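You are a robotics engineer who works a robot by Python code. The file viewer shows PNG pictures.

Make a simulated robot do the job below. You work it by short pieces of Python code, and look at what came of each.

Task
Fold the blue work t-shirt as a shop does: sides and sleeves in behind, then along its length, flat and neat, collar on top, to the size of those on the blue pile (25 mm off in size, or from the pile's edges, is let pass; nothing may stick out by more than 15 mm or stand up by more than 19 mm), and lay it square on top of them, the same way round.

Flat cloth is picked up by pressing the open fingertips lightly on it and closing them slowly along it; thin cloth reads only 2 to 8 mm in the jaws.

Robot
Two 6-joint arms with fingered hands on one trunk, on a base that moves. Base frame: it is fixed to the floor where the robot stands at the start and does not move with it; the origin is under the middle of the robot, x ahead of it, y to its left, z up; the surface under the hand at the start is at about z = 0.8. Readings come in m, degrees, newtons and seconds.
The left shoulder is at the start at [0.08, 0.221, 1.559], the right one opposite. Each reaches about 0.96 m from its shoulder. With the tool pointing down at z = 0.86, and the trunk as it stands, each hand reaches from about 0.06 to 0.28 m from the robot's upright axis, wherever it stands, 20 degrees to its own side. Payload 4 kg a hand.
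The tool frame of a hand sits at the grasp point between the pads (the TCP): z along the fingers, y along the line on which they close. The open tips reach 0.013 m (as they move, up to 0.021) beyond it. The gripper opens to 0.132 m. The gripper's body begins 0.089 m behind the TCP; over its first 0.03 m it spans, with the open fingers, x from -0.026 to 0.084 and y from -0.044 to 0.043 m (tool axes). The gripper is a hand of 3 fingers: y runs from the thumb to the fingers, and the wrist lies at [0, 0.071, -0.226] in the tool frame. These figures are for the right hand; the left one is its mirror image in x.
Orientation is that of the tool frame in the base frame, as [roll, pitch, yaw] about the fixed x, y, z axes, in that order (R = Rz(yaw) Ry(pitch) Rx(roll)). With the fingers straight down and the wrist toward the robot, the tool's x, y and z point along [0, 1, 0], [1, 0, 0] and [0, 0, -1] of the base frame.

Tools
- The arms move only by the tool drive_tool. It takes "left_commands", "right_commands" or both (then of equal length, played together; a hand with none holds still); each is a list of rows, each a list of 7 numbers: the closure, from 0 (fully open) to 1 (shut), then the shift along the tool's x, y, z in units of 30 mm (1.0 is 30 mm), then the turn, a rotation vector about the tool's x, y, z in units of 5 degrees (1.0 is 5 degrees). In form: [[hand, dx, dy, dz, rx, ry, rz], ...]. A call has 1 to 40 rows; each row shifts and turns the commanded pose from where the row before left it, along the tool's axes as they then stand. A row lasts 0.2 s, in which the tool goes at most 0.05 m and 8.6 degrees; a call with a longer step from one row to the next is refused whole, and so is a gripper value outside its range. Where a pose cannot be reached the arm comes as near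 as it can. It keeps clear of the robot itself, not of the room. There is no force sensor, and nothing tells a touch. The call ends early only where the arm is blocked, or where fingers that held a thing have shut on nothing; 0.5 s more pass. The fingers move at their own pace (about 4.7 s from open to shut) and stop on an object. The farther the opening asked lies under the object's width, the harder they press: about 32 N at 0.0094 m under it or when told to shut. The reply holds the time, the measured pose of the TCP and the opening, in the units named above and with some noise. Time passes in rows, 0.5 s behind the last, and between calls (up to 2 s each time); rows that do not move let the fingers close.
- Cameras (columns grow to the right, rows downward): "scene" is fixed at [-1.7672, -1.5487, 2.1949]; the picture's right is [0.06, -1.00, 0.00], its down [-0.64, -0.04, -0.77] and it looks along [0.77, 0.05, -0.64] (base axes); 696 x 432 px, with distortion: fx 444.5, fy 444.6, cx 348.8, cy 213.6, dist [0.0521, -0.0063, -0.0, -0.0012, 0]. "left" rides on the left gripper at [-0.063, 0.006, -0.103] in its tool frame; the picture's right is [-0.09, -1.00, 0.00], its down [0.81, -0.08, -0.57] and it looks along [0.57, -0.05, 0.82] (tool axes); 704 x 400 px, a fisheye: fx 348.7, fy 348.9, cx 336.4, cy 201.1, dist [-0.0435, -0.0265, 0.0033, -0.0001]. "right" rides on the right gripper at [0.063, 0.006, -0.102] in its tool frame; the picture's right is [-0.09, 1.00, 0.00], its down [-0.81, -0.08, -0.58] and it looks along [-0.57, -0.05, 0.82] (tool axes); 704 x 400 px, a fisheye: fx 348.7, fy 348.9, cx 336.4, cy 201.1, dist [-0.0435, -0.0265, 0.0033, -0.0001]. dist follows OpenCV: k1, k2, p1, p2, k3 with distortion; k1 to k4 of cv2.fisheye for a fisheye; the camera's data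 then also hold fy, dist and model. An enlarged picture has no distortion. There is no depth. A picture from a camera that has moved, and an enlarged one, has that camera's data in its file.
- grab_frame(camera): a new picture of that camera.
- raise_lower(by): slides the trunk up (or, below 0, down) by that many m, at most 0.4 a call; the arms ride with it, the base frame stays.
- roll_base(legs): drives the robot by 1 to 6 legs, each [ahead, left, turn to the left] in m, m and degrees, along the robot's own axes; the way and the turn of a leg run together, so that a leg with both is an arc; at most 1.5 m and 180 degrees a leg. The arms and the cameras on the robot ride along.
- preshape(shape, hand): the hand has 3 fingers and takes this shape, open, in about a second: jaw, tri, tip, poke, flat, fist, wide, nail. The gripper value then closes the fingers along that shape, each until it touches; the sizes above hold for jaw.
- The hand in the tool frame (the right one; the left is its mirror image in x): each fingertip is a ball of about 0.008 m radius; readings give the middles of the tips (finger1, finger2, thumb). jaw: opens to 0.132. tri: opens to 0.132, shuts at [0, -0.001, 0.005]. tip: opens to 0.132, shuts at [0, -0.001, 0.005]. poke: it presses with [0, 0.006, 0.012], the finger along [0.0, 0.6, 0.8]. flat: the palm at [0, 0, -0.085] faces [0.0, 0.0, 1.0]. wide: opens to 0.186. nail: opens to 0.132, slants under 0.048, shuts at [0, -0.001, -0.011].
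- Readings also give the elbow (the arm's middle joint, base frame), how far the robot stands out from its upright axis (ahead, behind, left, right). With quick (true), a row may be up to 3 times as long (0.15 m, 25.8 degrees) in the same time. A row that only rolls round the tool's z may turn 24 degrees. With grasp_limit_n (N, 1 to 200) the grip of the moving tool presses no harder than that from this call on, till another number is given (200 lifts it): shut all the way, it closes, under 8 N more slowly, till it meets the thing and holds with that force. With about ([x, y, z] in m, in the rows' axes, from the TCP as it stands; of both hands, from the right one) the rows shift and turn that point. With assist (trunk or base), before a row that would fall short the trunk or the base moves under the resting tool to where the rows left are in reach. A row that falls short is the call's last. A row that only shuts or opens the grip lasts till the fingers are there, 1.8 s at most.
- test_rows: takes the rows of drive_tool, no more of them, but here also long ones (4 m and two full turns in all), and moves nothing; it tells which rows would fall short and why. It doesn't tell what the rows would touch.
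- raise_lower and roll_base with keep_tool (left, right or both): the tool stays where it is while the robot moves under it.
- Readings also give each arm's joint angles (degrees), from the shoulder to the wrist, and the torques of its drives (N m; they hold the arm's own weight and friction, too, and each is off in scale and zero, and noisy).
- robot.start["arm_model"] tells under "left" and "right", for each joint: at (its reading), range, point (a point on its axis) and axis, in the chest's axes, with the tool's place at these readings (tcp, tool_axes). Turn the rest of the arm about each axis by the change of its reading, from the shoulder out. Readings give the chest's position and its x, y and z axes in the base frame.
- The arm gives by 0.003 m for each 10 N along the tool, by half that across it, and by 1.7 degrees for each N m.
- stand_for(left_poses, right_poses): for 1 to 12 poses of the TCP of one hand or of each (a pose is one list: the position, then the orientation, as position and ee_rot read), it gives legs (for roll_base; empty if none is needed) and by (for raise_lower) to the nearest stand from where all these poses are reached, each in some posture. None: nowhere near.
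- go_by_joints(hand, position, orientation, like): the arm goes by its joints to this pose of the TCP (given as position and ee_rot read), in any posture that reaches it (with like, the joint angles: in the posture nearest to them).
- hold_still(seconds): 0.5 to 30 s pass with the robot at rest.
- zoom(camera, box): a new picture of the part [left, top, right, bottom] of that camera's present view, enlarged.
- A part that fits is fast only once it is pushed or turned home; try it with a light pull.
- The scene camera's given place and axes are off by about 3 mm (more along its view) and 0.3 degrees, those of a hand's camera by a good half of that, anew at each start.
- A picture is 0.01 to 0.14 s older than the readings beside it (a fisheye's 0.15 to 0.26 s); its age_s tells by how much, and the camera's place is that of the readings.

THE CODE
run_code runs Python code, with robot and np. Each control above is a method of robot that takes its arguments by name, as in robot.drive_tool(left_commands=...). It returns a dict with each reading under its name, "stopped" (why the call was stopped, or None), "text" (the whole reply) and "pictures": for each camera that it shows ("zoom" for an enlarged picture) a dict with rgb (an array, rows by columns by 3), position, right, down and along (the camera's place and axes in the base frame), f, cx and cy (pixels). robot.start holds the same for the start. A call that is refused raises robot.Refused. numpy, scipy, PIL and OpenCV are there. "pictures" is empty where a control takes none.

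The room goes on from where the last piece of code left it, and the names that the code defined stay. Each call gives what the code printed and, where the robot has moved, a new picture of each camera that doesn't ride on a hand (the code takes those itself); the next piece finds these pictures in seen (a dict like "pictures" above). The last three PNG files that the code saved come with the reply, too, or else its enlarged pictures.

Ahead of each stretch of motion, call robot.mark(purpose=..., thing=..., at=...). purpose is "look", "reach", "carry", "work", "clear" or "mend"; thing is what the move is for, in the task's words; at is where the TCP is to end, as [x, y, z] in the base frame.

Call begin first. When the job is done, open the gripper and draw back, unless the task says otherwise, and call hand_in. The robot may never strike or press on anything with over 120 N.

Request:
begin()

```text
The code runs in /workdir/runs/start0.
time: 0.0
left_position: [0.6, 0.2211, 0.9421]
left_ee_rot: [-179.9, 0.0, 90.1]
left_opening: 0.132
left_shape: jaw
left_fingertips: [[-0.0121, 0.0743, 0.0054], [0.013, 0.0733, 0.0051], [-0.0003, -0.0749, 0.0038]]
left_joint angles: [0.0, 38.8, 0.0, 37.2, 0.0, -115.8, 0.0]
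left_joint torques: [-0.25, 19.63, -0.75, 4.86, -0.31, -0.42, -0.13]
left_elbow: [0.344, 0.221, 1.29]
right_position: [0.6004, -0.2209, 0.9428]
right_ee_rot: [-180.0, 0.0, 90.0]
right_opening: 0.132
right_shape: jaw
right_fingertips: [[0.0123, 0.074, 0.0042], [-0.0121, 0.0736, 0.0054], [-0.0004, -0.0752, 0.0042]]
right_joint angles: [0.0, 38.7, 0.0, 37.4, 0.0, -115.9, 0.0]
right_joint torques: [0.32, 19.98, 0.69, 5.39, 0.02, -0.59, 0.06]
right_elbow: [0.344, -0.221, 1.29]
trunk travel left (down, up): [-0.811, 0.029]
robot x, y, heading: [-0.001, -0.0011, -0.0]
stands out: [0.73, 0.29, 0.29, 0.29]
chest position: [0.0056, 0.0, 1.5586]
chest axes: [[1.0, 0.0, -0.0036], [0.0, 1.0, 0.0], [0.0036, 0.0, 1.0]]
at 0 s; pictures: scene
```

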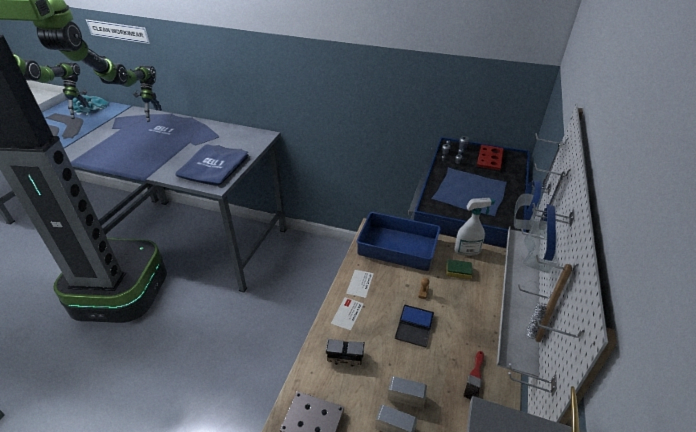

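```python
from PIL import Image
import cv2
print(robot.start.keys())
print(robot.start['arm_model'])
r=robot.zoom(camera='scene', box=[40,80,300,240])
z=r['pictures']['zoom']; print({k:v for k,v in z.items() if k!='rgb'}, z['rgb'].shape)
Image.fromarray(z['rgb']).save('z.png')
for c in ['left','right']:
    r=robot.grab_frame(camera=c); p=r['pictures'][c]
    print({k:v for k,v in p.items() if k!='rgb'})
    Image.fromarray(p['rgb']).resize((1408,800),Image.LANCZOS).save(c+'.png')
    globals()['p0'+c]=p
```

```text
dict_keys(['stopped', 'text', 'time', 'left_position', 'left_ee_rot', 'left_opening', 'left_shape', 'left_fingertips', 'left_joint angles', 'left_joint torques', 'left_elbow', 'right_position', 'right_ee_rot', 'right_opening', 'right_shape', 'right_fingertips', 'right_joint angles', 'right_joint torques', 'right_elbow', 'trunk travel left (down, up)', 'robot x, y, heading', 'stands out', 'chest position', 'chest axes', 'pictures', 'arm_model'])
{'left': {'at': [0.04, 38.76, 0.0, 37.17, 0.02, -115.81, 0.01], 'range': [[-107.0, 107.0], [-66.0, 124.0], [0.0, 0.0], [2.0, 147.0], [-164.0, 164.0], [-115.0, 115.0], [-172.0, 172.0]], 'point': [[0.074, 0.2208, 0.104], [0.0744, 0.2208, 0.0004], [0.1452, 0.2209, -0.0871], [0.3397, 0.221, -0.2673], [0.4369, 0.2211, -0.3304], [0.6627, 0.2212, -0.3861], [0.618, 0.2212, -0.44]], 'axis': [[-0.0036, 0.0, 1.0], [0.0007, -1.0, 0.0], [0.0, 0.0, 0.0], [0.0007, -1.0, 0.0], [-0.9709, -0.0006, 0.2396], [0.0007, -1.0, 0.0003], [0.6384, 0.0007, 0.7697]], 'slides': [False, False, False, False, False, False, False], 'tcp': [0.5933, 0.2211, -0.6121], 'tool_axes': [[-0.0009, 1.0, -0.0002], [1.0, 0.0009, 0.0058], [0.0058, -0.0002, -1.0]]}, 'right': {'at': [-0.01, 38.72, 0.0, 37.37, -0.02, -115.92, 0.04], 'range': [[-107.0, 107.0], [-66.0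, 124.0], [0.0, 0.0], [2.0, 147.0], [-164.0, 164.0], [-115.0, 115.0], [-172.0, 172.0]], 'point': [[0.074, -0.2208, 0.104], [0.0744, -0.2208, 0.0004], [0.1451, -0.2208, -0.0871], [0.3396, -0.2208, -0.2675], [0.4369, -0.2207, -0.3303], [0.6628, -0.2207, -0.3854], [0.6182, -0.2207, -0.4393]], 'axis': [[0.0036, 0.0, -1.0], [0.0002, -1.0, 0.0], [0.0, 0.0, 0.0], [0.0002, -1.0, 0.0], [0.9715, 0.0002, -0.2369], [0.0003, -1.0, 0.0004], [-0.6378, -0.0005, -0.7702]], 'slides': [False, False, False, False, False, False, False], 'tcp': [0.5936, -0.2208, -0.6114], 'tool_axes': [[0.0002, 1.0, -0.0008], [1.0, -0.0002, 0.0065], [0.0065, -0.0008, -1.0]]}}
{'position': array([-1.7672, -1.5487,  2.1949]), 'right': array([ 0.0603, -0.9982,  0.    ]), 'down': array([-0.6384, -0.0386, -0.7687]), 'along': array([ 0.7673,  0.0464, -0.6396]), 'f': 1212.0, 'cx': 824.6, 'cy': 362.2, 'age_s': 0.083} (434, 696, 3)
{'position': array([0.6052, 0.158 , 1.0451]), 'right': array([-0.9956, -0.0934,  0.0013]), 'down': array([-0.0757,  0.8149,  0.5747]), 'along': array([-0.0547,  0.5721, -0.8184]), 'f': 348.7, 'cx': 336.4, 'cy': 201.1, 'fy': 348.9, 'dist': array([-0.0435, -0.0265,  0.0033, -0.0001]), 'model': 'fisheye', 'age_s': 0.197}
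{'position': array([ 0.606 , -0.1581,  1.0444]), 'right': array([ 9.957e-01, -9.280e-02, -4.000e-04]), 'down': array([-0.0757, -0.8139,  0.5761]), 'along': array([-0.0537, -0.5736, -0.8174]), 'f': 348.7, 'cx': 336.4, 'cy': 201.1, 'fy': 348.9, 'dist': array([-0.0435, -0.0265,  0.0033, -0.0001]), 'model': 'fisheye', 'age_s': 0.207}
at 0 s; pictures: z.png, left.png, right.png
```

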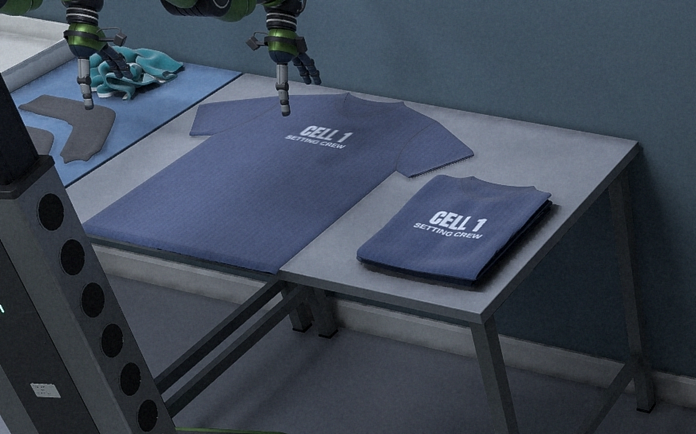

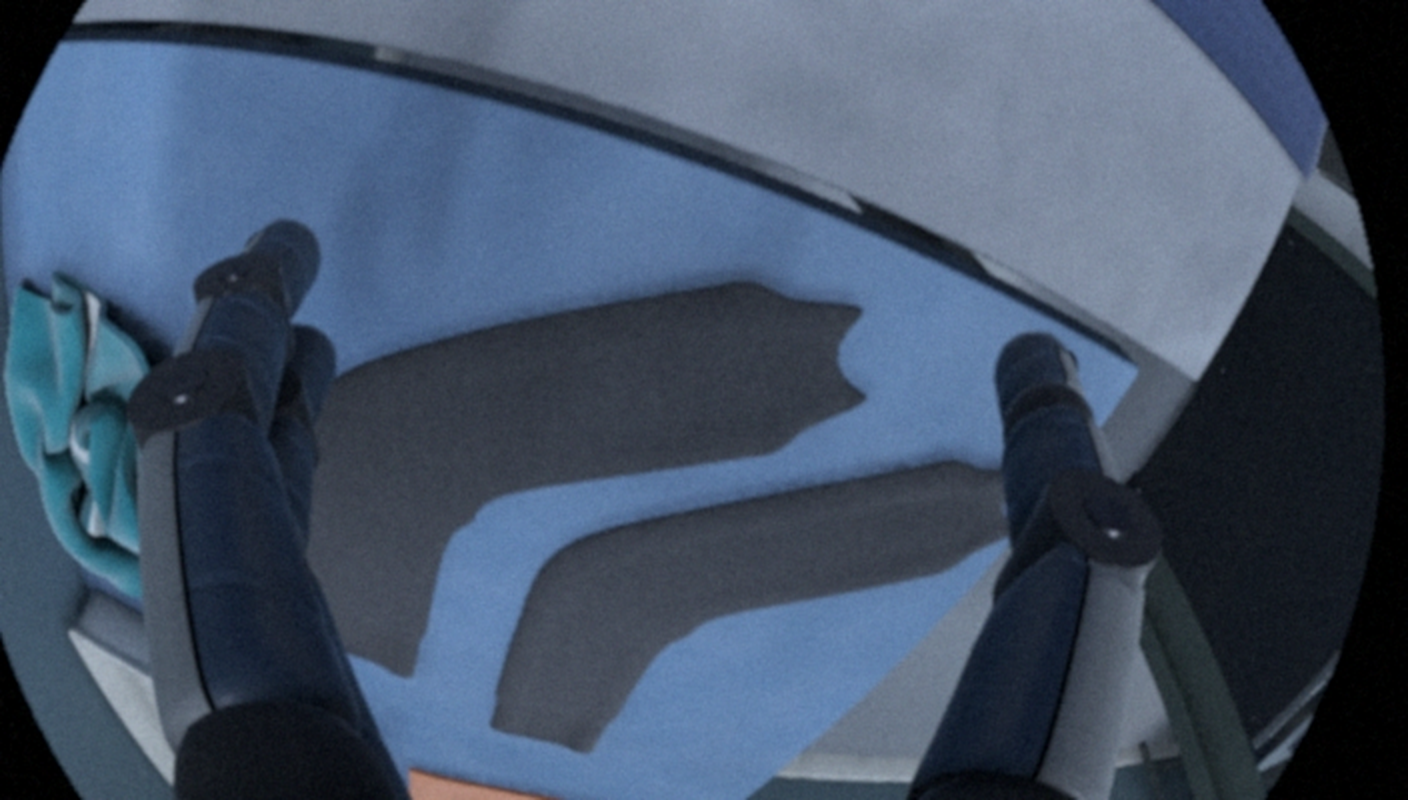

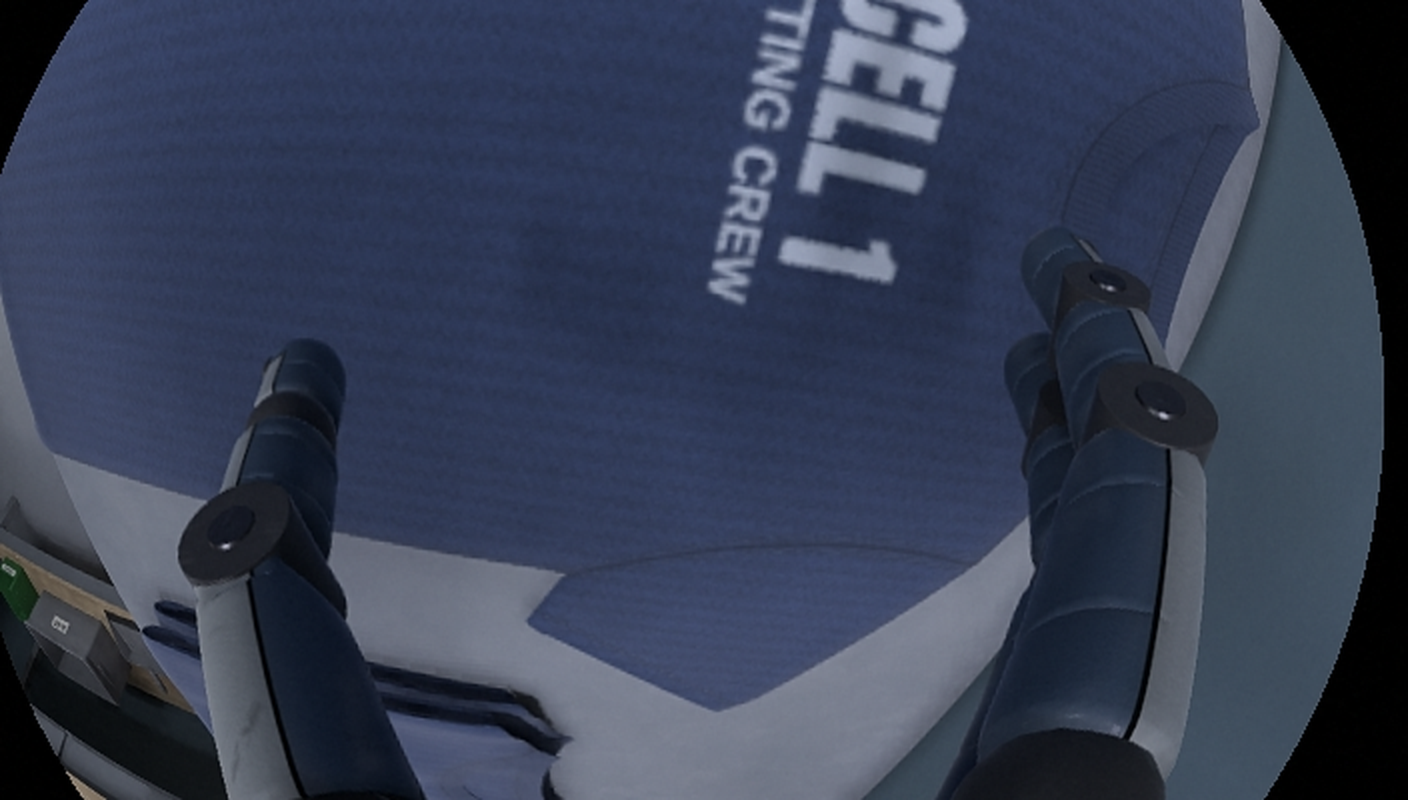

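```python
from PIL import ImageDraw
def proj(p,P):
    P=np.asarray(P,float); d=P-p['position']
    x=d@p['right']; y=d@p['down']; zc=d@p['along']
    f=p['f']; fy=p.get('fy',f)
    if p.get('model')=='fisheye':
        r=np.hypot(x,y); th=np.arctan2(r,zc); k=p['dist']
        td=th*(1+k[0]*th**2+k[1]*th**4+k[2]*th**6+k[3]*th**8)
        s=td/np.maximum(r,1e-9)
        u=f*x*s+p['cx']; v=fy*y*s+p['cy']
        u=np.where(th>1.25,-1e4,u)
        return np.stack([u,v],-1)
    a=x/zc;b=y/zc
    if 'dist' in p and p['dist'] is not None:
        k1,k2,p1,p2,k3=p['dist']; r2=a*a+b*b; s=1+k1*r2+k2*r2**2+k3*r2**3
        a,b=a*s+2*p1*a*b+p2*(r2+2*a*a), b*s+p1*(r2+2*b*b)+2*p2*a*b
    return np.stack([f*a+p['cx'],fy*b+p['cy']],-1)
def ray(p,u,v):
    f=p['f']; fy=p.get('fy',f)
    K=np.array([[f,0,p['cx']],[0,fy,p['cy']],[0,0,1.]])
    pt=np.array([[[u,v]]],float)
    if p.get('model')=='fisheye':
        a,b=cv2.fisheye.undistortPoints(pt,K,np.array(p['dist'],float))[0,0]
    elif 'dist' in p:
        a,b=cv2.undistortPoints(pt,K,np.array(p['dist'],float))[0,0]
    else: a,b=(u-p['cx'])/f,(v-p['cy'])/fy
    d=a*p['right']+b*p['down']+p['along']; return d/np.linalg.norm(d)
def hit(p,u,v,z):
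    d=ray(p,u,v); return p['position']+d*(z-p['position'][2])/d[2]
def ortho(ps,z,xr=(0.2,1.15),yr=(-1.1,0.2),res=0.001):
    xs=np.arange(xr[1],xr[0],-res); ys=np.arange(yr[1],yr[0],-res)
    X,Y=np.meshgrid(xs,ys,indexing='ij'); P=np.stack([X,Y,np.full_like(X,z)],-1)
    acc=np.zeros(X.shape+(3,)); w=np.zeros(X.shape)
    for p in ps:
        uv=proj(p,P).astype(np.float32); H,W=p['rgb'].shape[:2]
        im=cv2.remap(p['rgb'],uv[...,0],uv[...,1],cv2.INTER_LINEAR)
        m=(uv[...,0]>=1)&(uv[...,0]<W-2)&(uv[...,1]>=1)&(uv[...,1]<H-2)
        acc+=im*m[...,None]; w+=m
    return (acc/np.maximum(w,1)[...,None]).astype(np.uint8)
def grid(im,xr,yr,res,step=0.1,gain=1.4):
    I=Image.fromarray(np.clip(im.astype(float)*gain,0,255).astype(np.uint8)); d=ImageDraw.Draw(I,'RGBA')
    for x in np.arange(np.ceil(xr[0]/step)*step,xr[1],step):
        v=(xr[1]-x)/res; d.line([(0,v),(I.width,v)],fill=(255,255,0,70)); d.text((2,v),'%.2f'%x,fill=(255,255,0,255))
    for y in np.arange(np.ceil(yr[0]/step)*step,yr[1],step):
        u=(yr[1]-y)/res; d.line([(u,0),(u,I.height)],fill=(255,255,0,70)); d.text((u+2,2),'%.2f'%y,fill=(255,255,0,255))
    return I
def zs(box): return robot.zoom(camera='scene',box=box)['pictures']['zoom']
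def tiles():
    return [zs([x,y,x+116,y+72]) for x in (55,115,175) for y in (90,135)]
T0=tiles()
xr=(0.2,1.15);yr=(-1.1,0.2)
grid(ortho(T0,0.8),xr,yr,0.001).save('o.png')
pp=zs([165,135,265,197]); Image.fromarray(pp['rgb']).resize((1392,864),Image.LANCZOS).save('pile.png')
grid(ortho([p0right,p0left],0.8),xr,yr,0.001).save('o2.png')
```

```text
at 0 s; pictures: o.png, pile.png, o2.png
```

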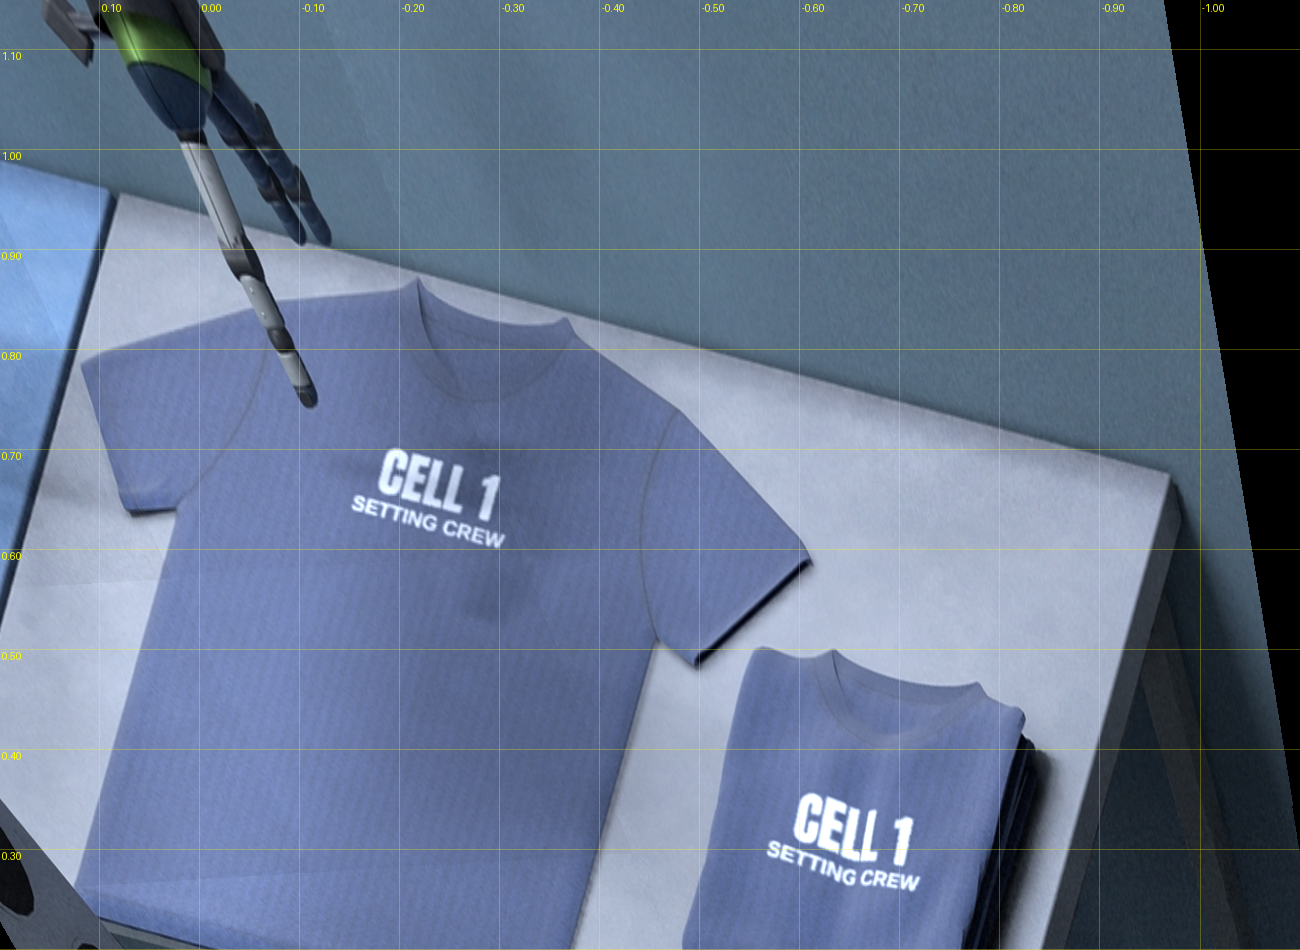

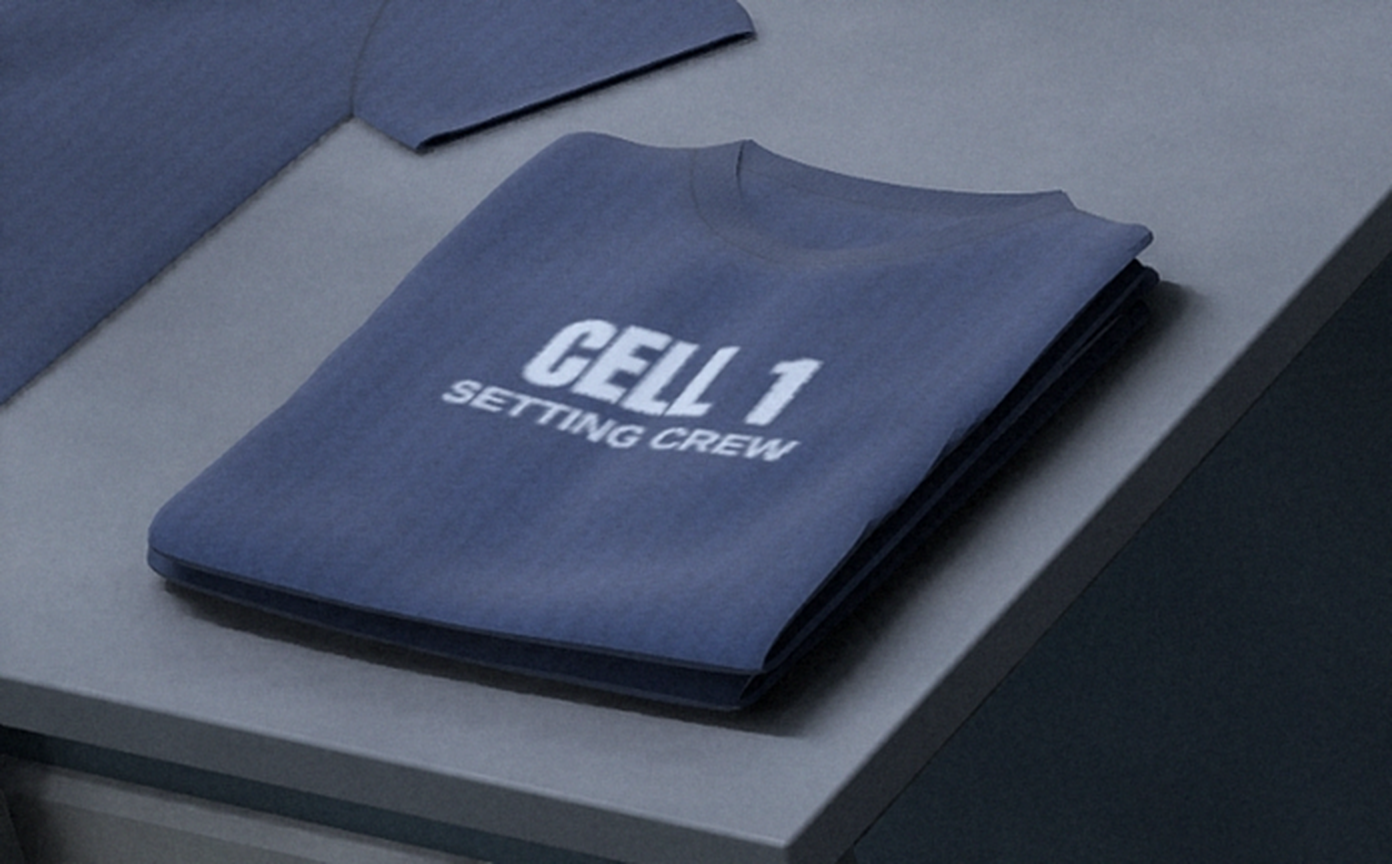

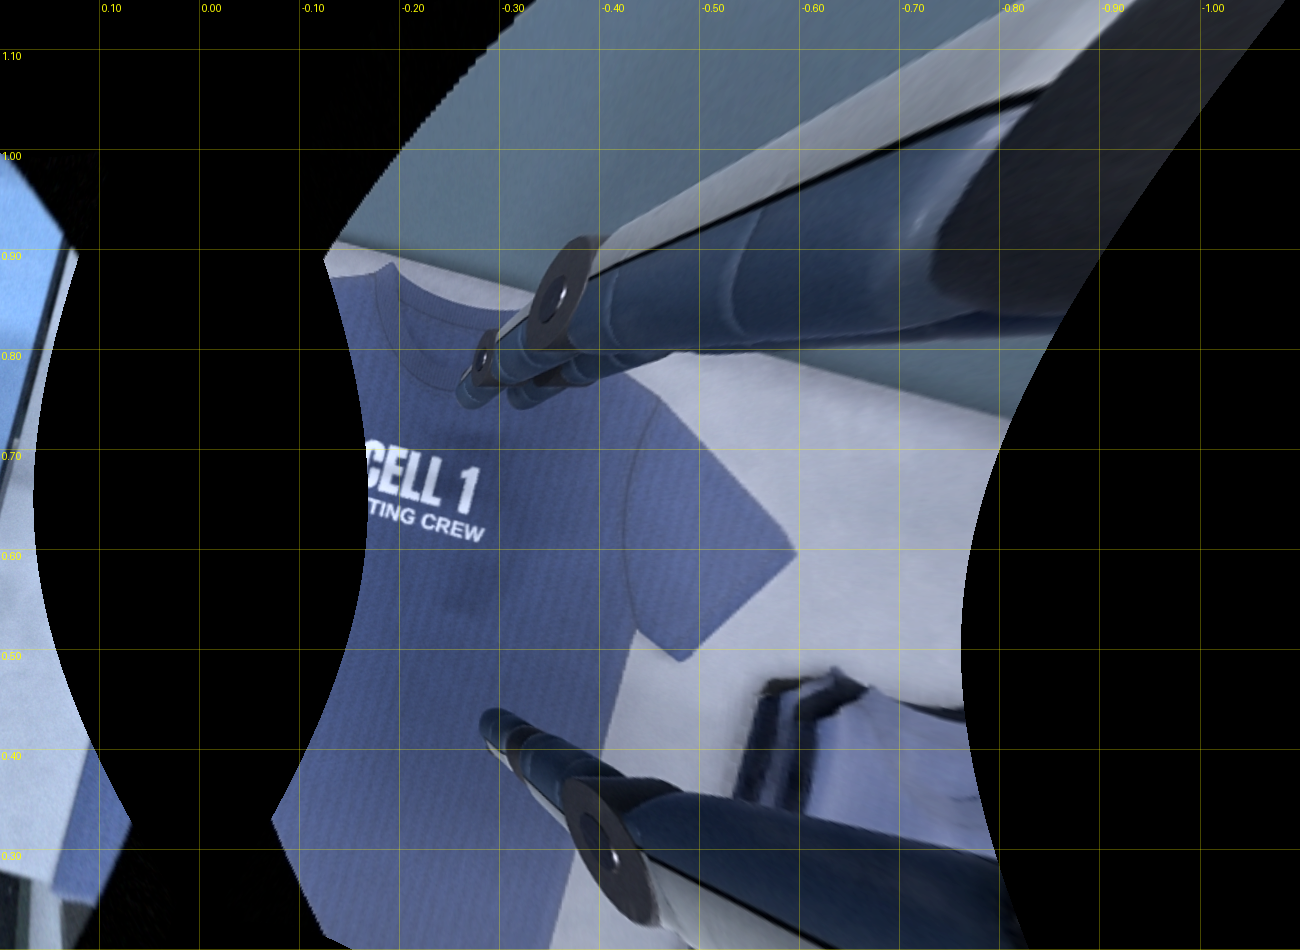

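```python
def zavg(box,n=4,cam='scene'):
    ps=[robot.zoom(camera=cam,box=box)['pictures']['zoom'] for _ in range(n)]
    p=dict(ps[0]); p['rgb']=np.mean([q['rgb'] for q in ps],0).astype(np.uint8); return p
def show(p,name,s=2,gain=1.5):
    im=np.clip(p['rgb'].astype(float)*gain,0,255).astype(np.uint8)
    Image.fromarray(im).resize((int(im.shape[1]*s),int(im.shape[0]*s)),Image.LANCZOS).save(name)
show(zavg([60,140,176,212]),'hem.png')
show(zavg([105,100,225,174]),'top.png')
xr=(-0.1,1.05);yr=(-1.1,0.3)
T0=[zavg([x,y,x+116,y+72],2) for x in (30,100,175) for y in (90,140)]
grid(ortho(T0,0.8,xr,yr),xr,yr,0.001).save('o.png')
```

```text
at 0 s; pictures: hem.png, top.png, o.png
```

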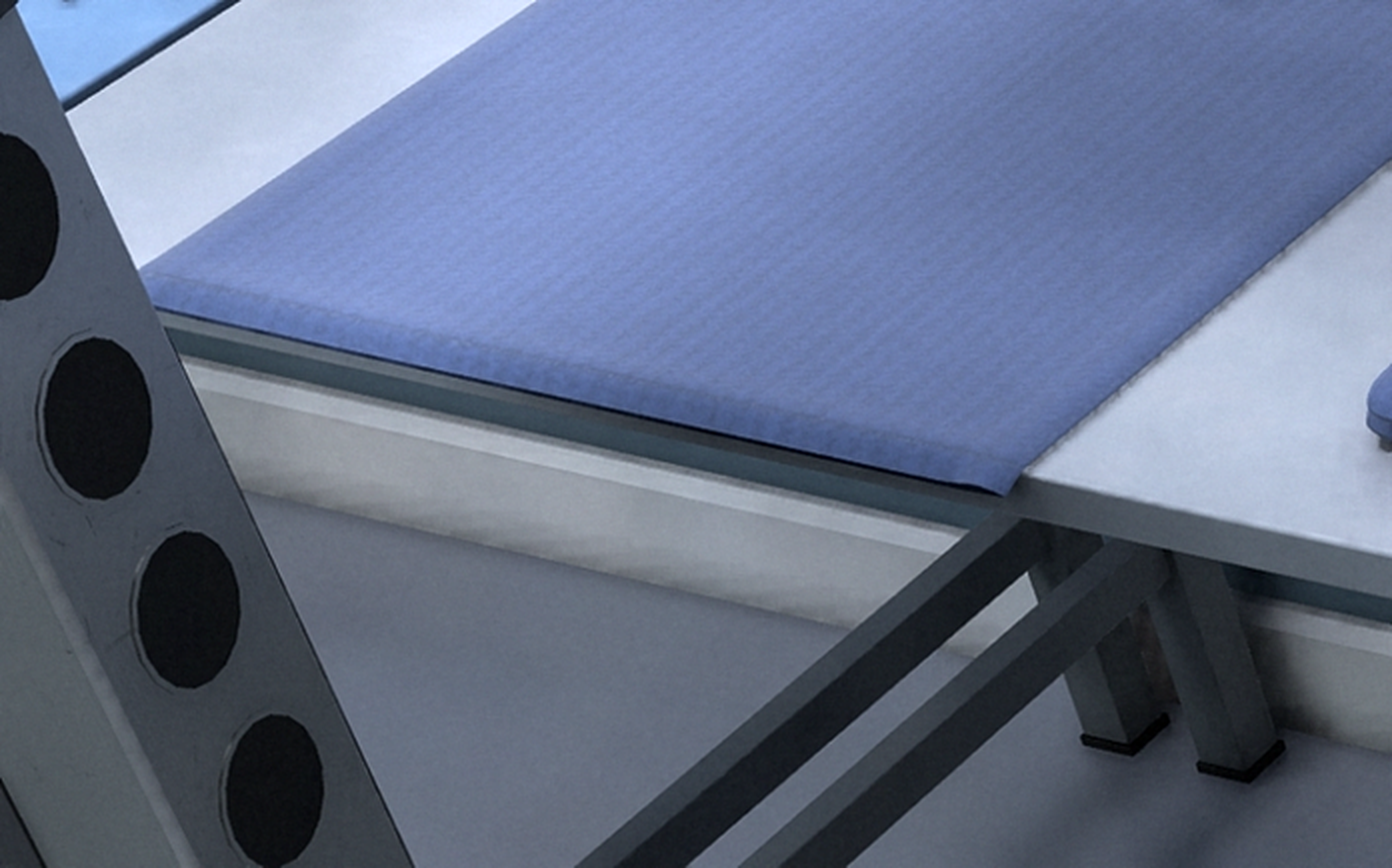

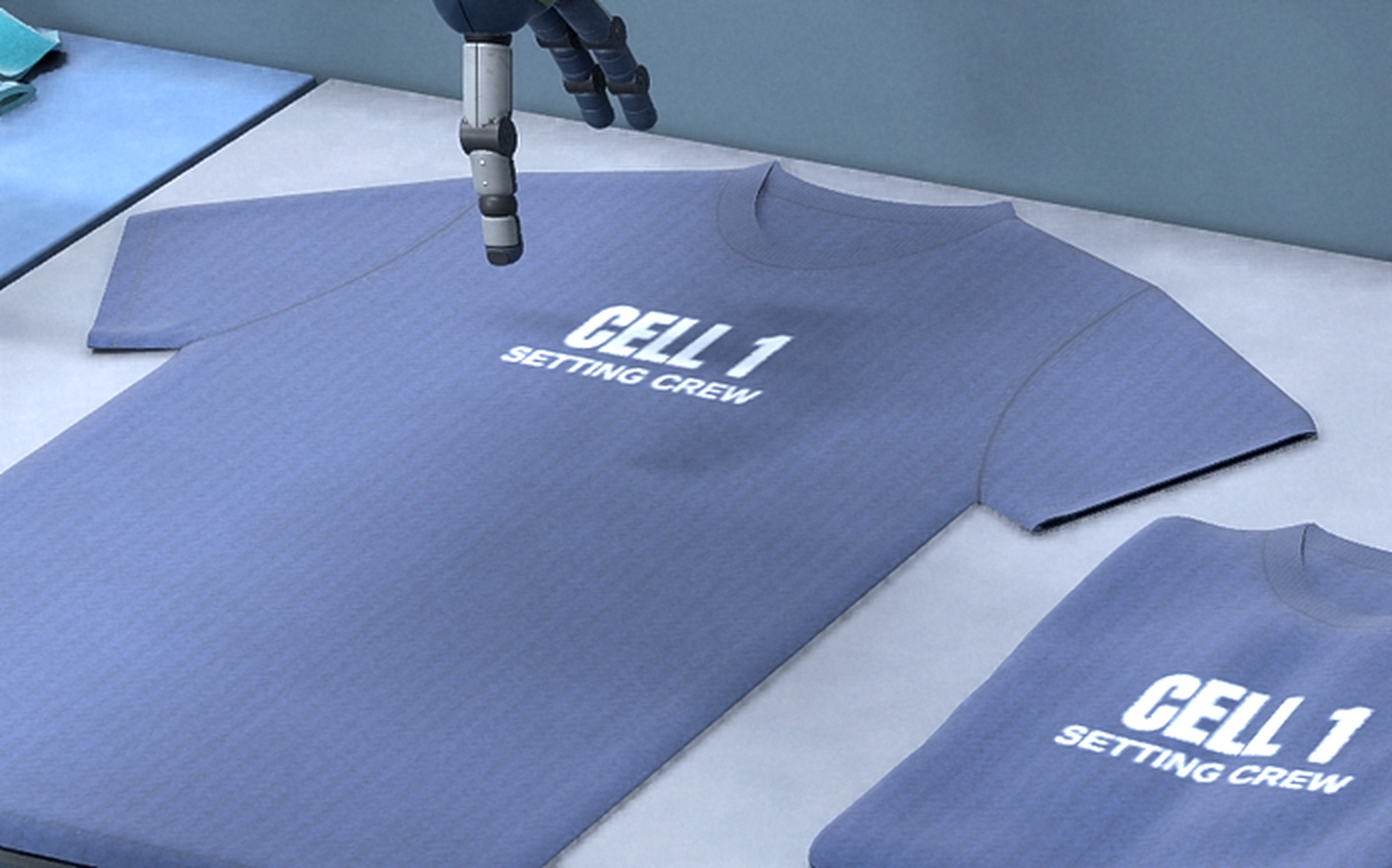

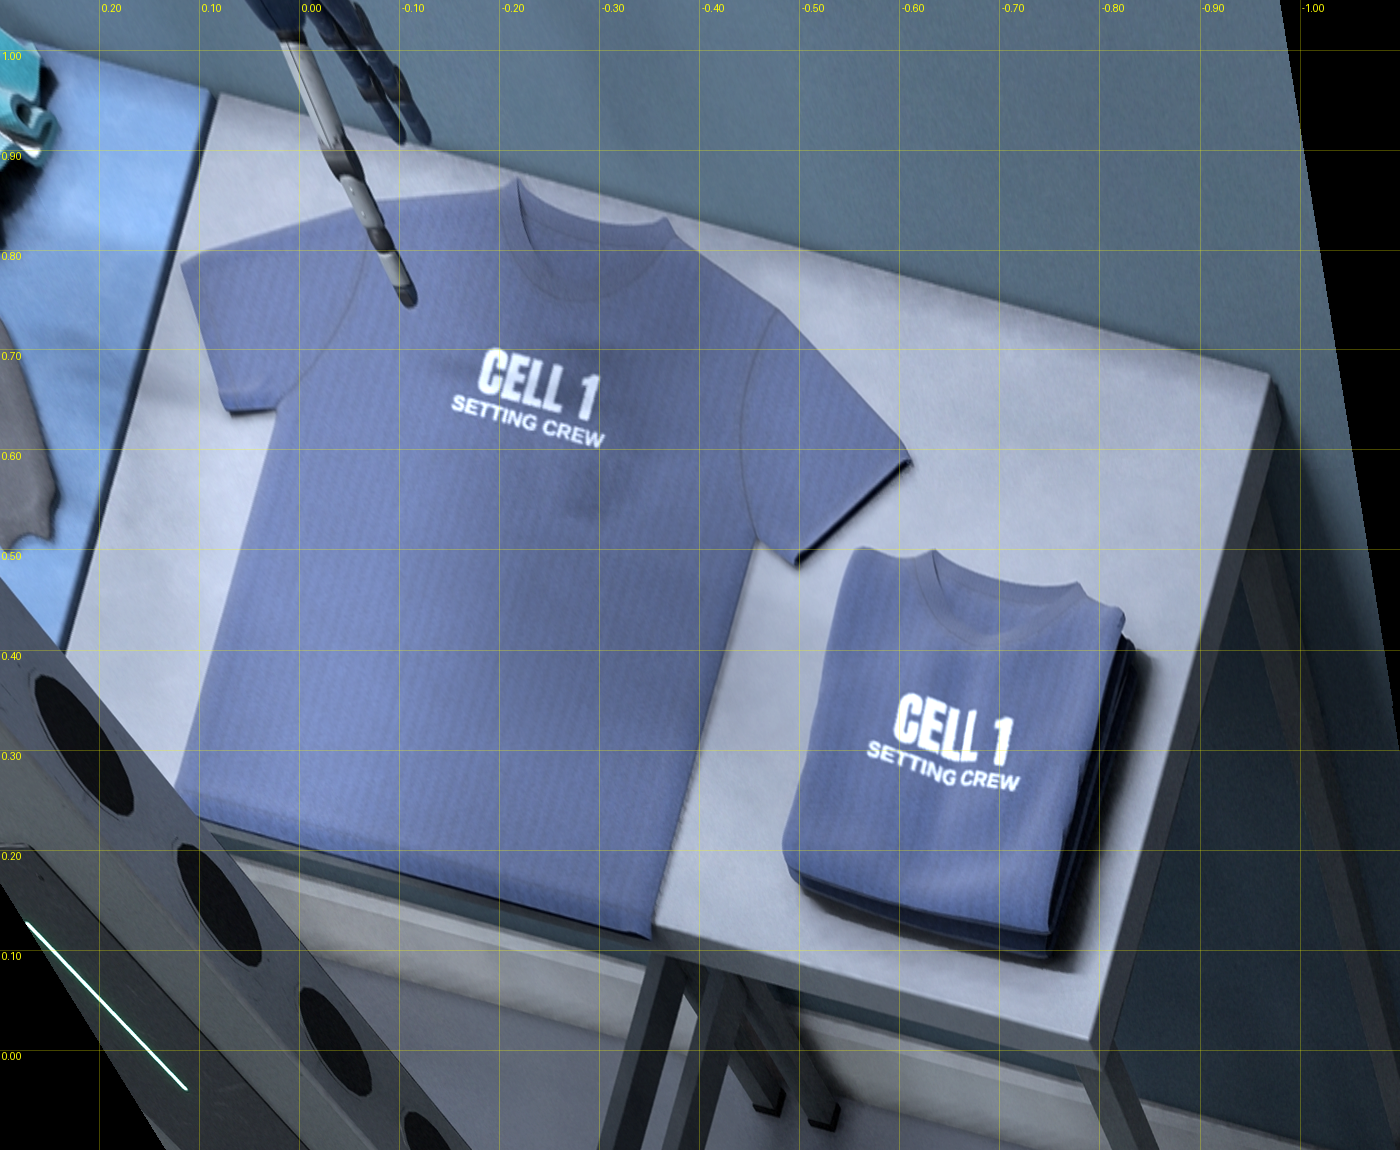

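```python
from scipy.spatial.transform import Rotation as Rot
S=robot.start
def Rof(e): return Rot.from_euler('xyz',e,degrees=True).as_matrix()
def tips(r,h): 
    return np.array(r[h+'_position'])+np.array(r[h+'_fingertips'])@Rof(r[h+'_ee_rot']).T
pz=zavg([55,85,171,157],4)
im=Image.fromarray(np.clip(pz['rgb']*1.8,0,255).astype(np.uint8)).resize((1392,864),Image.LANCZOS); d=ImageDraw.Draw(im)
for h in ['left','right']:
    for t in tips(S,h):
        u,v=proj(pz,t)*2+0.5; print(h,t,u,v); rr=0.008/np.linalg.norm(t-pz['position'])*pz['f']*2
        d.ellipse([u-rr,v-rr,u+rr,v+rr],outline='red')
im.save('cal.png')
def gavg(c,n=4):
    ps=[robot.grab_frame(camera=c)['pictures'][c] for _ in range(n)]
    p=dict(ps[0]); p['rgb']=np.mean([q['rgb'] for q in ps],0).astype(np.uint8); return p
p0right=gavg('right'); p0left=gavg('left')
for h,p in [('right',p0right),('left',p0left)]:
    im=Image.fromarray(np.clip(p['rgb']*1.5,0,255).astype(np.uint8)).resize((1408,800),Image.LANCZOS); d=ImageDraw.Draw(im)
    for t in tips(S,h):
        u,v=proj(p,t)*2+0.5; rr=0.008/np.linalg.norm(t-p['position'])*p['f']*2
        d.ellipse([u-rr,v-rr,u+rr,v+rr],outline='red')
    im.save(h+'.png')
```

```text
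left [0.67431147 0.20912968 0.93657033] 360.3240240455266 251.9610721154097
left [0.67326819 0.2342279  0.93687208] 311.4757672127662 250.9967491677287
left [0.52509412 0.22066926 0.93843073] 181.84127229546857 386.20897182026647
right [ 0.6744 -0.2086  0.9386] 1157.1048140601883 270.8168417922964
right [ 0.674  -0.233   0.9374] 1204.4146200467899 274.6771249173771
right [ 0.5252 -0.2213  0.9386] 1061.9540611820526 411.81654015982144
at 0 s; pictures: cal.png, right.png, left.png
```

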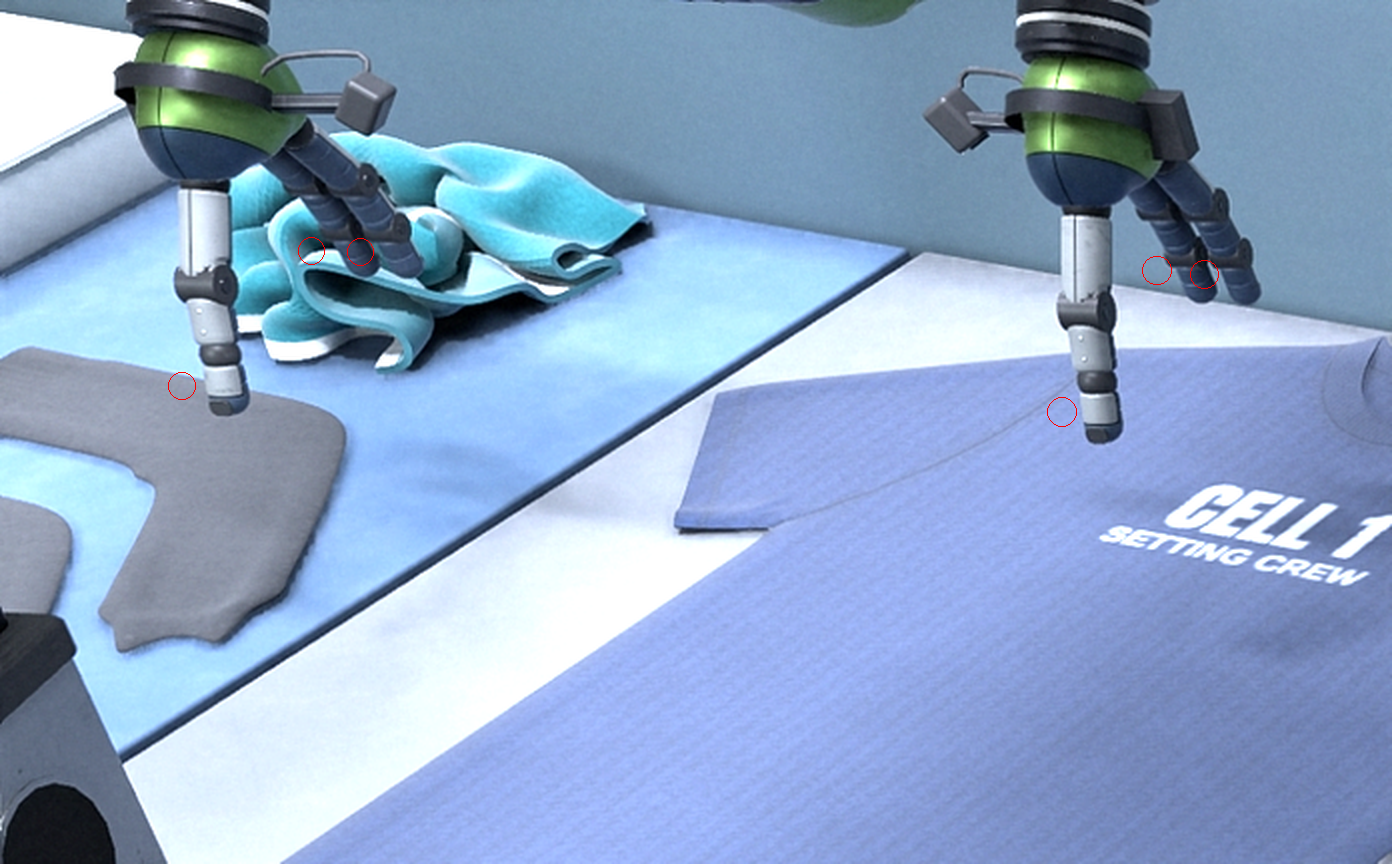

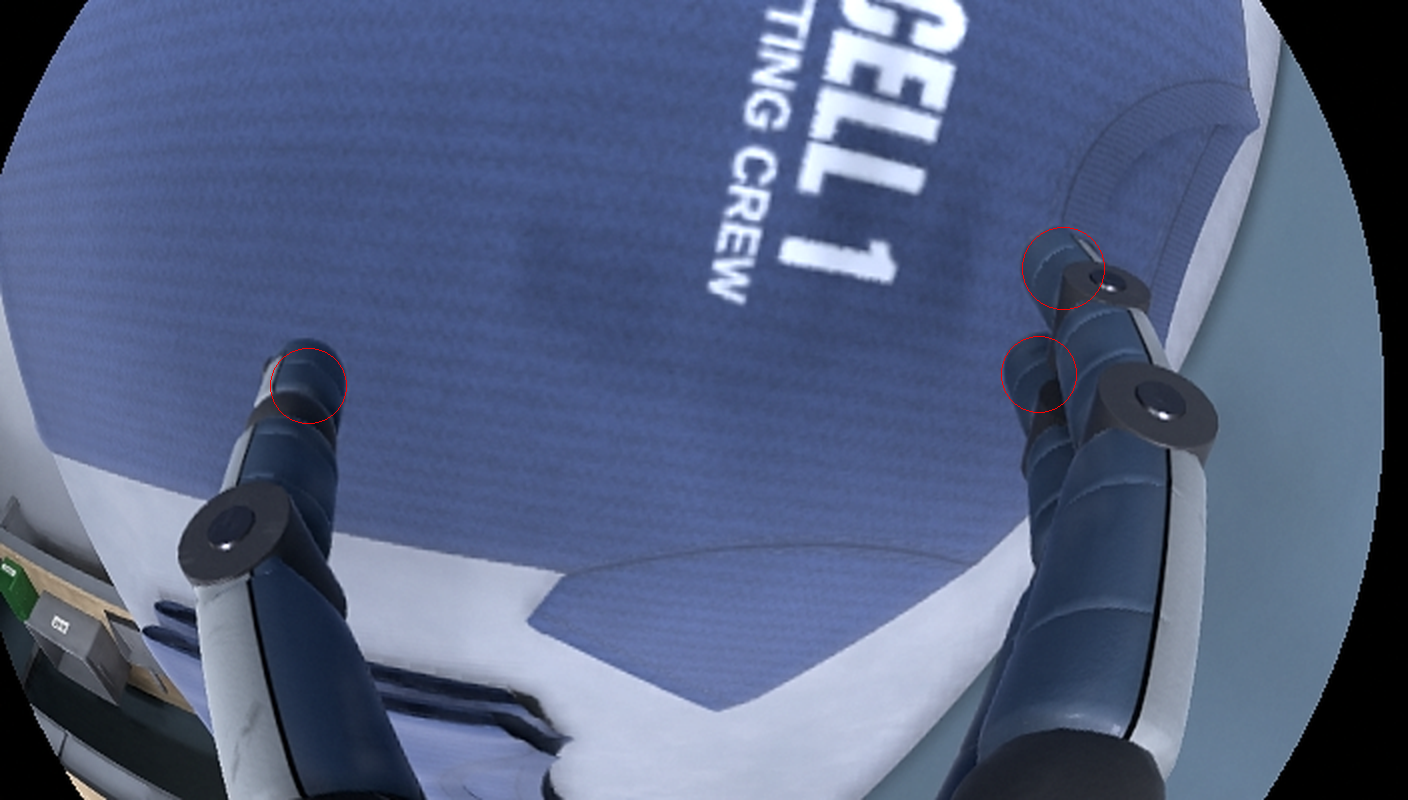

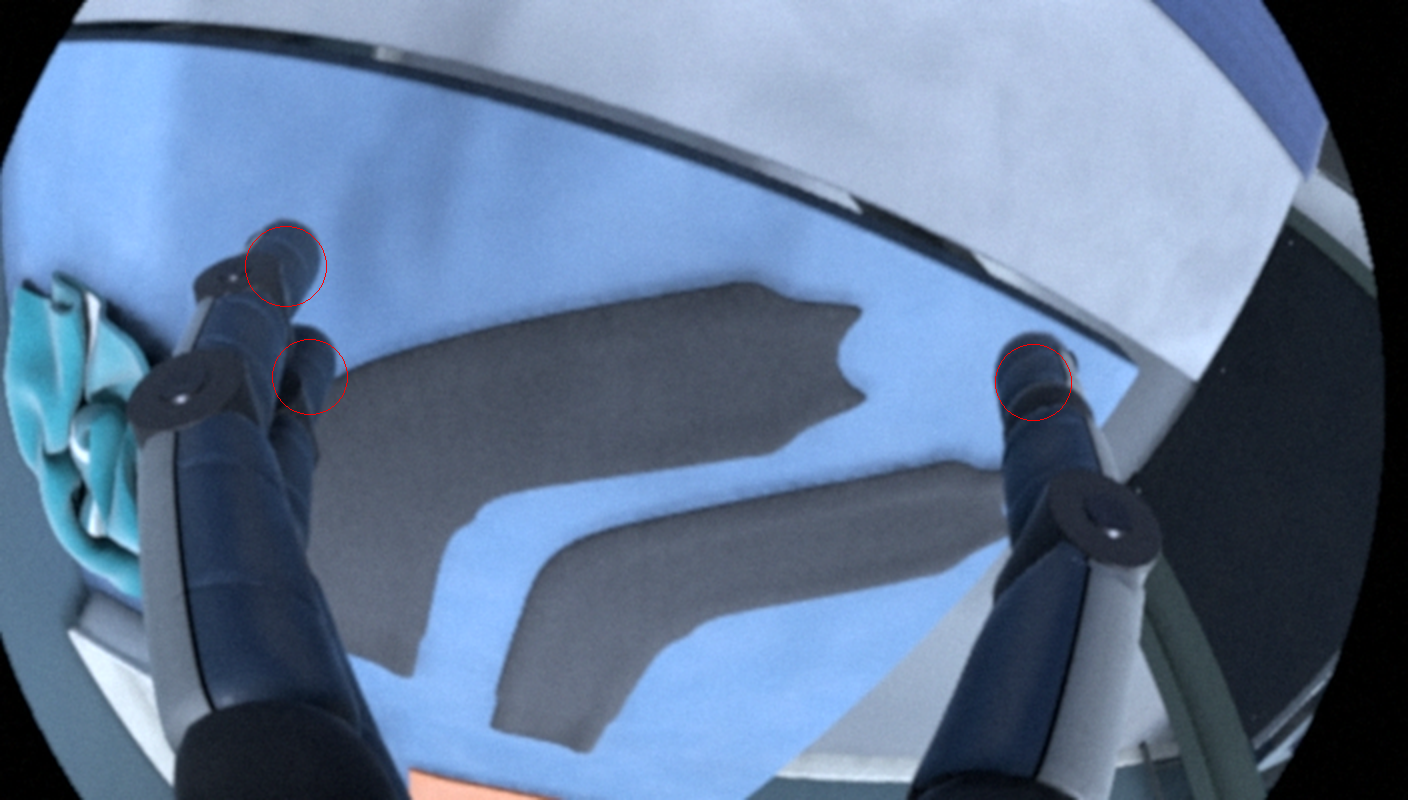

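```python
from scipy.optimize import least_squares
obs=np.array([[406,260],[361,259],[228,398],[1199,285],[1243,287],[1103,426]],float)
P3=np.vstack([tips(S,'left'),tips(S,'right')])
def corr(p,x):
    q=dict(p); R=Rot.from_rotvec(x[:3]).as_matrix()
    for k in ['right','down','along']: q[k]=R@p[k]
    q['position']=p['position']+x[3:6]; return q
f=lambda x: np.r_[((proj(corr(pz,x),P3)*2+0.5-obs)/2.5).ravel(), x[:3]/np.radians(0.3), x[3:]/0.003]
sol=least_squares(f,np.zeros(6)); XS=sol.x; print(np.degrees(XS[:3]),XS[3:],f(XS)[:12]*2.5)
T0c=[corr(p,XS) for p in T0]
def gray(a): return cv2.GaussianBlur(a.astype(np.float32).mean(2),(0,0),1.5)
for name,(xc,yc,hw) in {'text':(0.65,-0.24,0.05),'sleeve':(0.58,-0.56,0.05),'pit':(0.51,-0.45,0.04),'collar':(0.86,-0.19,0.03)}.items():
  for z in [0.79,0.80,0.81]:
    xr=(xc-hw,xc+hw);yr=(yc-hw,yc+hw)
    A=gray(ortho([p0right],z,xr,yr,0.0005)); B=gray(ortho(T0c,z,(xr[0]-.025,xr[1]+.025),(yr[0]-.025,yr[1]+.025),0.0005))
    m=cv2.matchTemplate(B,A,cv2.TM_CCOEFF_NORMED); i,j=np.unravel_index(m.argmax(),m.shape)
    print(name,z,'scene-hand dx,dy mm',-(i-50)*.5,-(j-50)*.5,round(m.max(),3))
```

```text
[-0.00085769 -0.18995838  0.39610186] [9.55433116e-05 3.17471639e-05 1.09082752e-03] [ 0.63142827  2.39249835 -2.86723861  2.26974386  0.5774476  -2.52248753
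 -0.65580735 -1.15171923  2.37518361  0.85272914 -0.10481575 -1.94878644]
text 0.79 scene-hand dx,dy mm 20.5 16.0 0.906
text 0.8 scene-hand dx,dy mm 5.0 4.0 0.979
text 0.81 scene-hand dx,dy mm -11.0 -8.5 0.982
sleeve 0.79 scene-hand dx,dy mm 20.0 25.0 0.752
sleeve 0.8 scene-hand dx,dy mm 2.5 2.5 0.826
sleeve 0.81 scene-hand dx,dy mm -15.0 -22.0 0.865
pit 0.79 scene-hand dx,dy mm 17.5 20.0 0.927
pit 0.8 scene-hand dx,dy mm -1.5 0.5 0.865
pit 0.81 scene-hand dx,dy mm -21.0 -19.0 0.842
collar 0.79 scene-hand dx,dy mm 6.5 13.0 0.853
collar 0.8 scene-hand dx,dy mm -2.5 1.5 0.922
collar 0.81 scene-hand dx,dy mm -10.0 -9.5 0.935
at 0 s; pictures: none, as the robot has not moved
```

```python
TH=np.radians(-14.9)
EA=np.array([np.cos(TH),np.sin(TH),0]); EB=np.array([-np.sin(TH),np.cos(TH),0]); EZ=np.array([0,0,1.])
def W(a,b,z): return a*EA+b*EB+z*EZ
def Tb(P): P=np.asarray(P,float); return np.stack([P@EA,P@EB,P[...,2]],-1)
def orthoT(ps,z,ar,br,res=0.001):
    xs=np.arange(ar[1],ar[0],-res); ys=np.arange(br[1],br[0],-res)
    A,B=np.meshgrid(xs,ys,indexing='ij'); P=A[...,None]*EA+B[...,None]*EB+z*EZ
    acc=np.zeros(A.shape+(3,)); w=np.zeros(A.shape)
    for p in ps:
        uv=proj(p,P).astype(np.float32); H,Wd=p['rgb'].shape[:2]
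        im=cv2.remap(p['rgb'],uv[...,0],uv[...,1],cv2.INTER_LINEAR)
        m=(uv[...,0]>=1)&(uv[...,0]<Wd-2)&(uv[...,1]>=1)&(uv[...,1]<H-2)
        acc+=im*m[...,None]; w+=m
    return (acc/np.maximum(w,1)[...,None]).astype(np.uint8)
def top(name='o.png',z=0.803,ar=(0.1,1.0),br=(-0.85,0.45),res=0.001,ps=None,step=0.1,gain=1.4):
    if ps is None: ps=[corr(zavg([x,y,x+116,y+72],2),XS) for x in (30,100,175) for y in (85,140)]
    grid(orthoT(ps,z,ar,br,res),ar,br,res,step,gain).save(name); return ps
top(ps=T0c)
top('o2.png',ps=[p0right,p0left],z=0.80)
# pile side from the right hand camera
pr=zavg([60,280,300,400],4,'right'); show(pr,'pr.png')
```

```text
at 0 s; pictures: o.png, o2.png, pr.png
```

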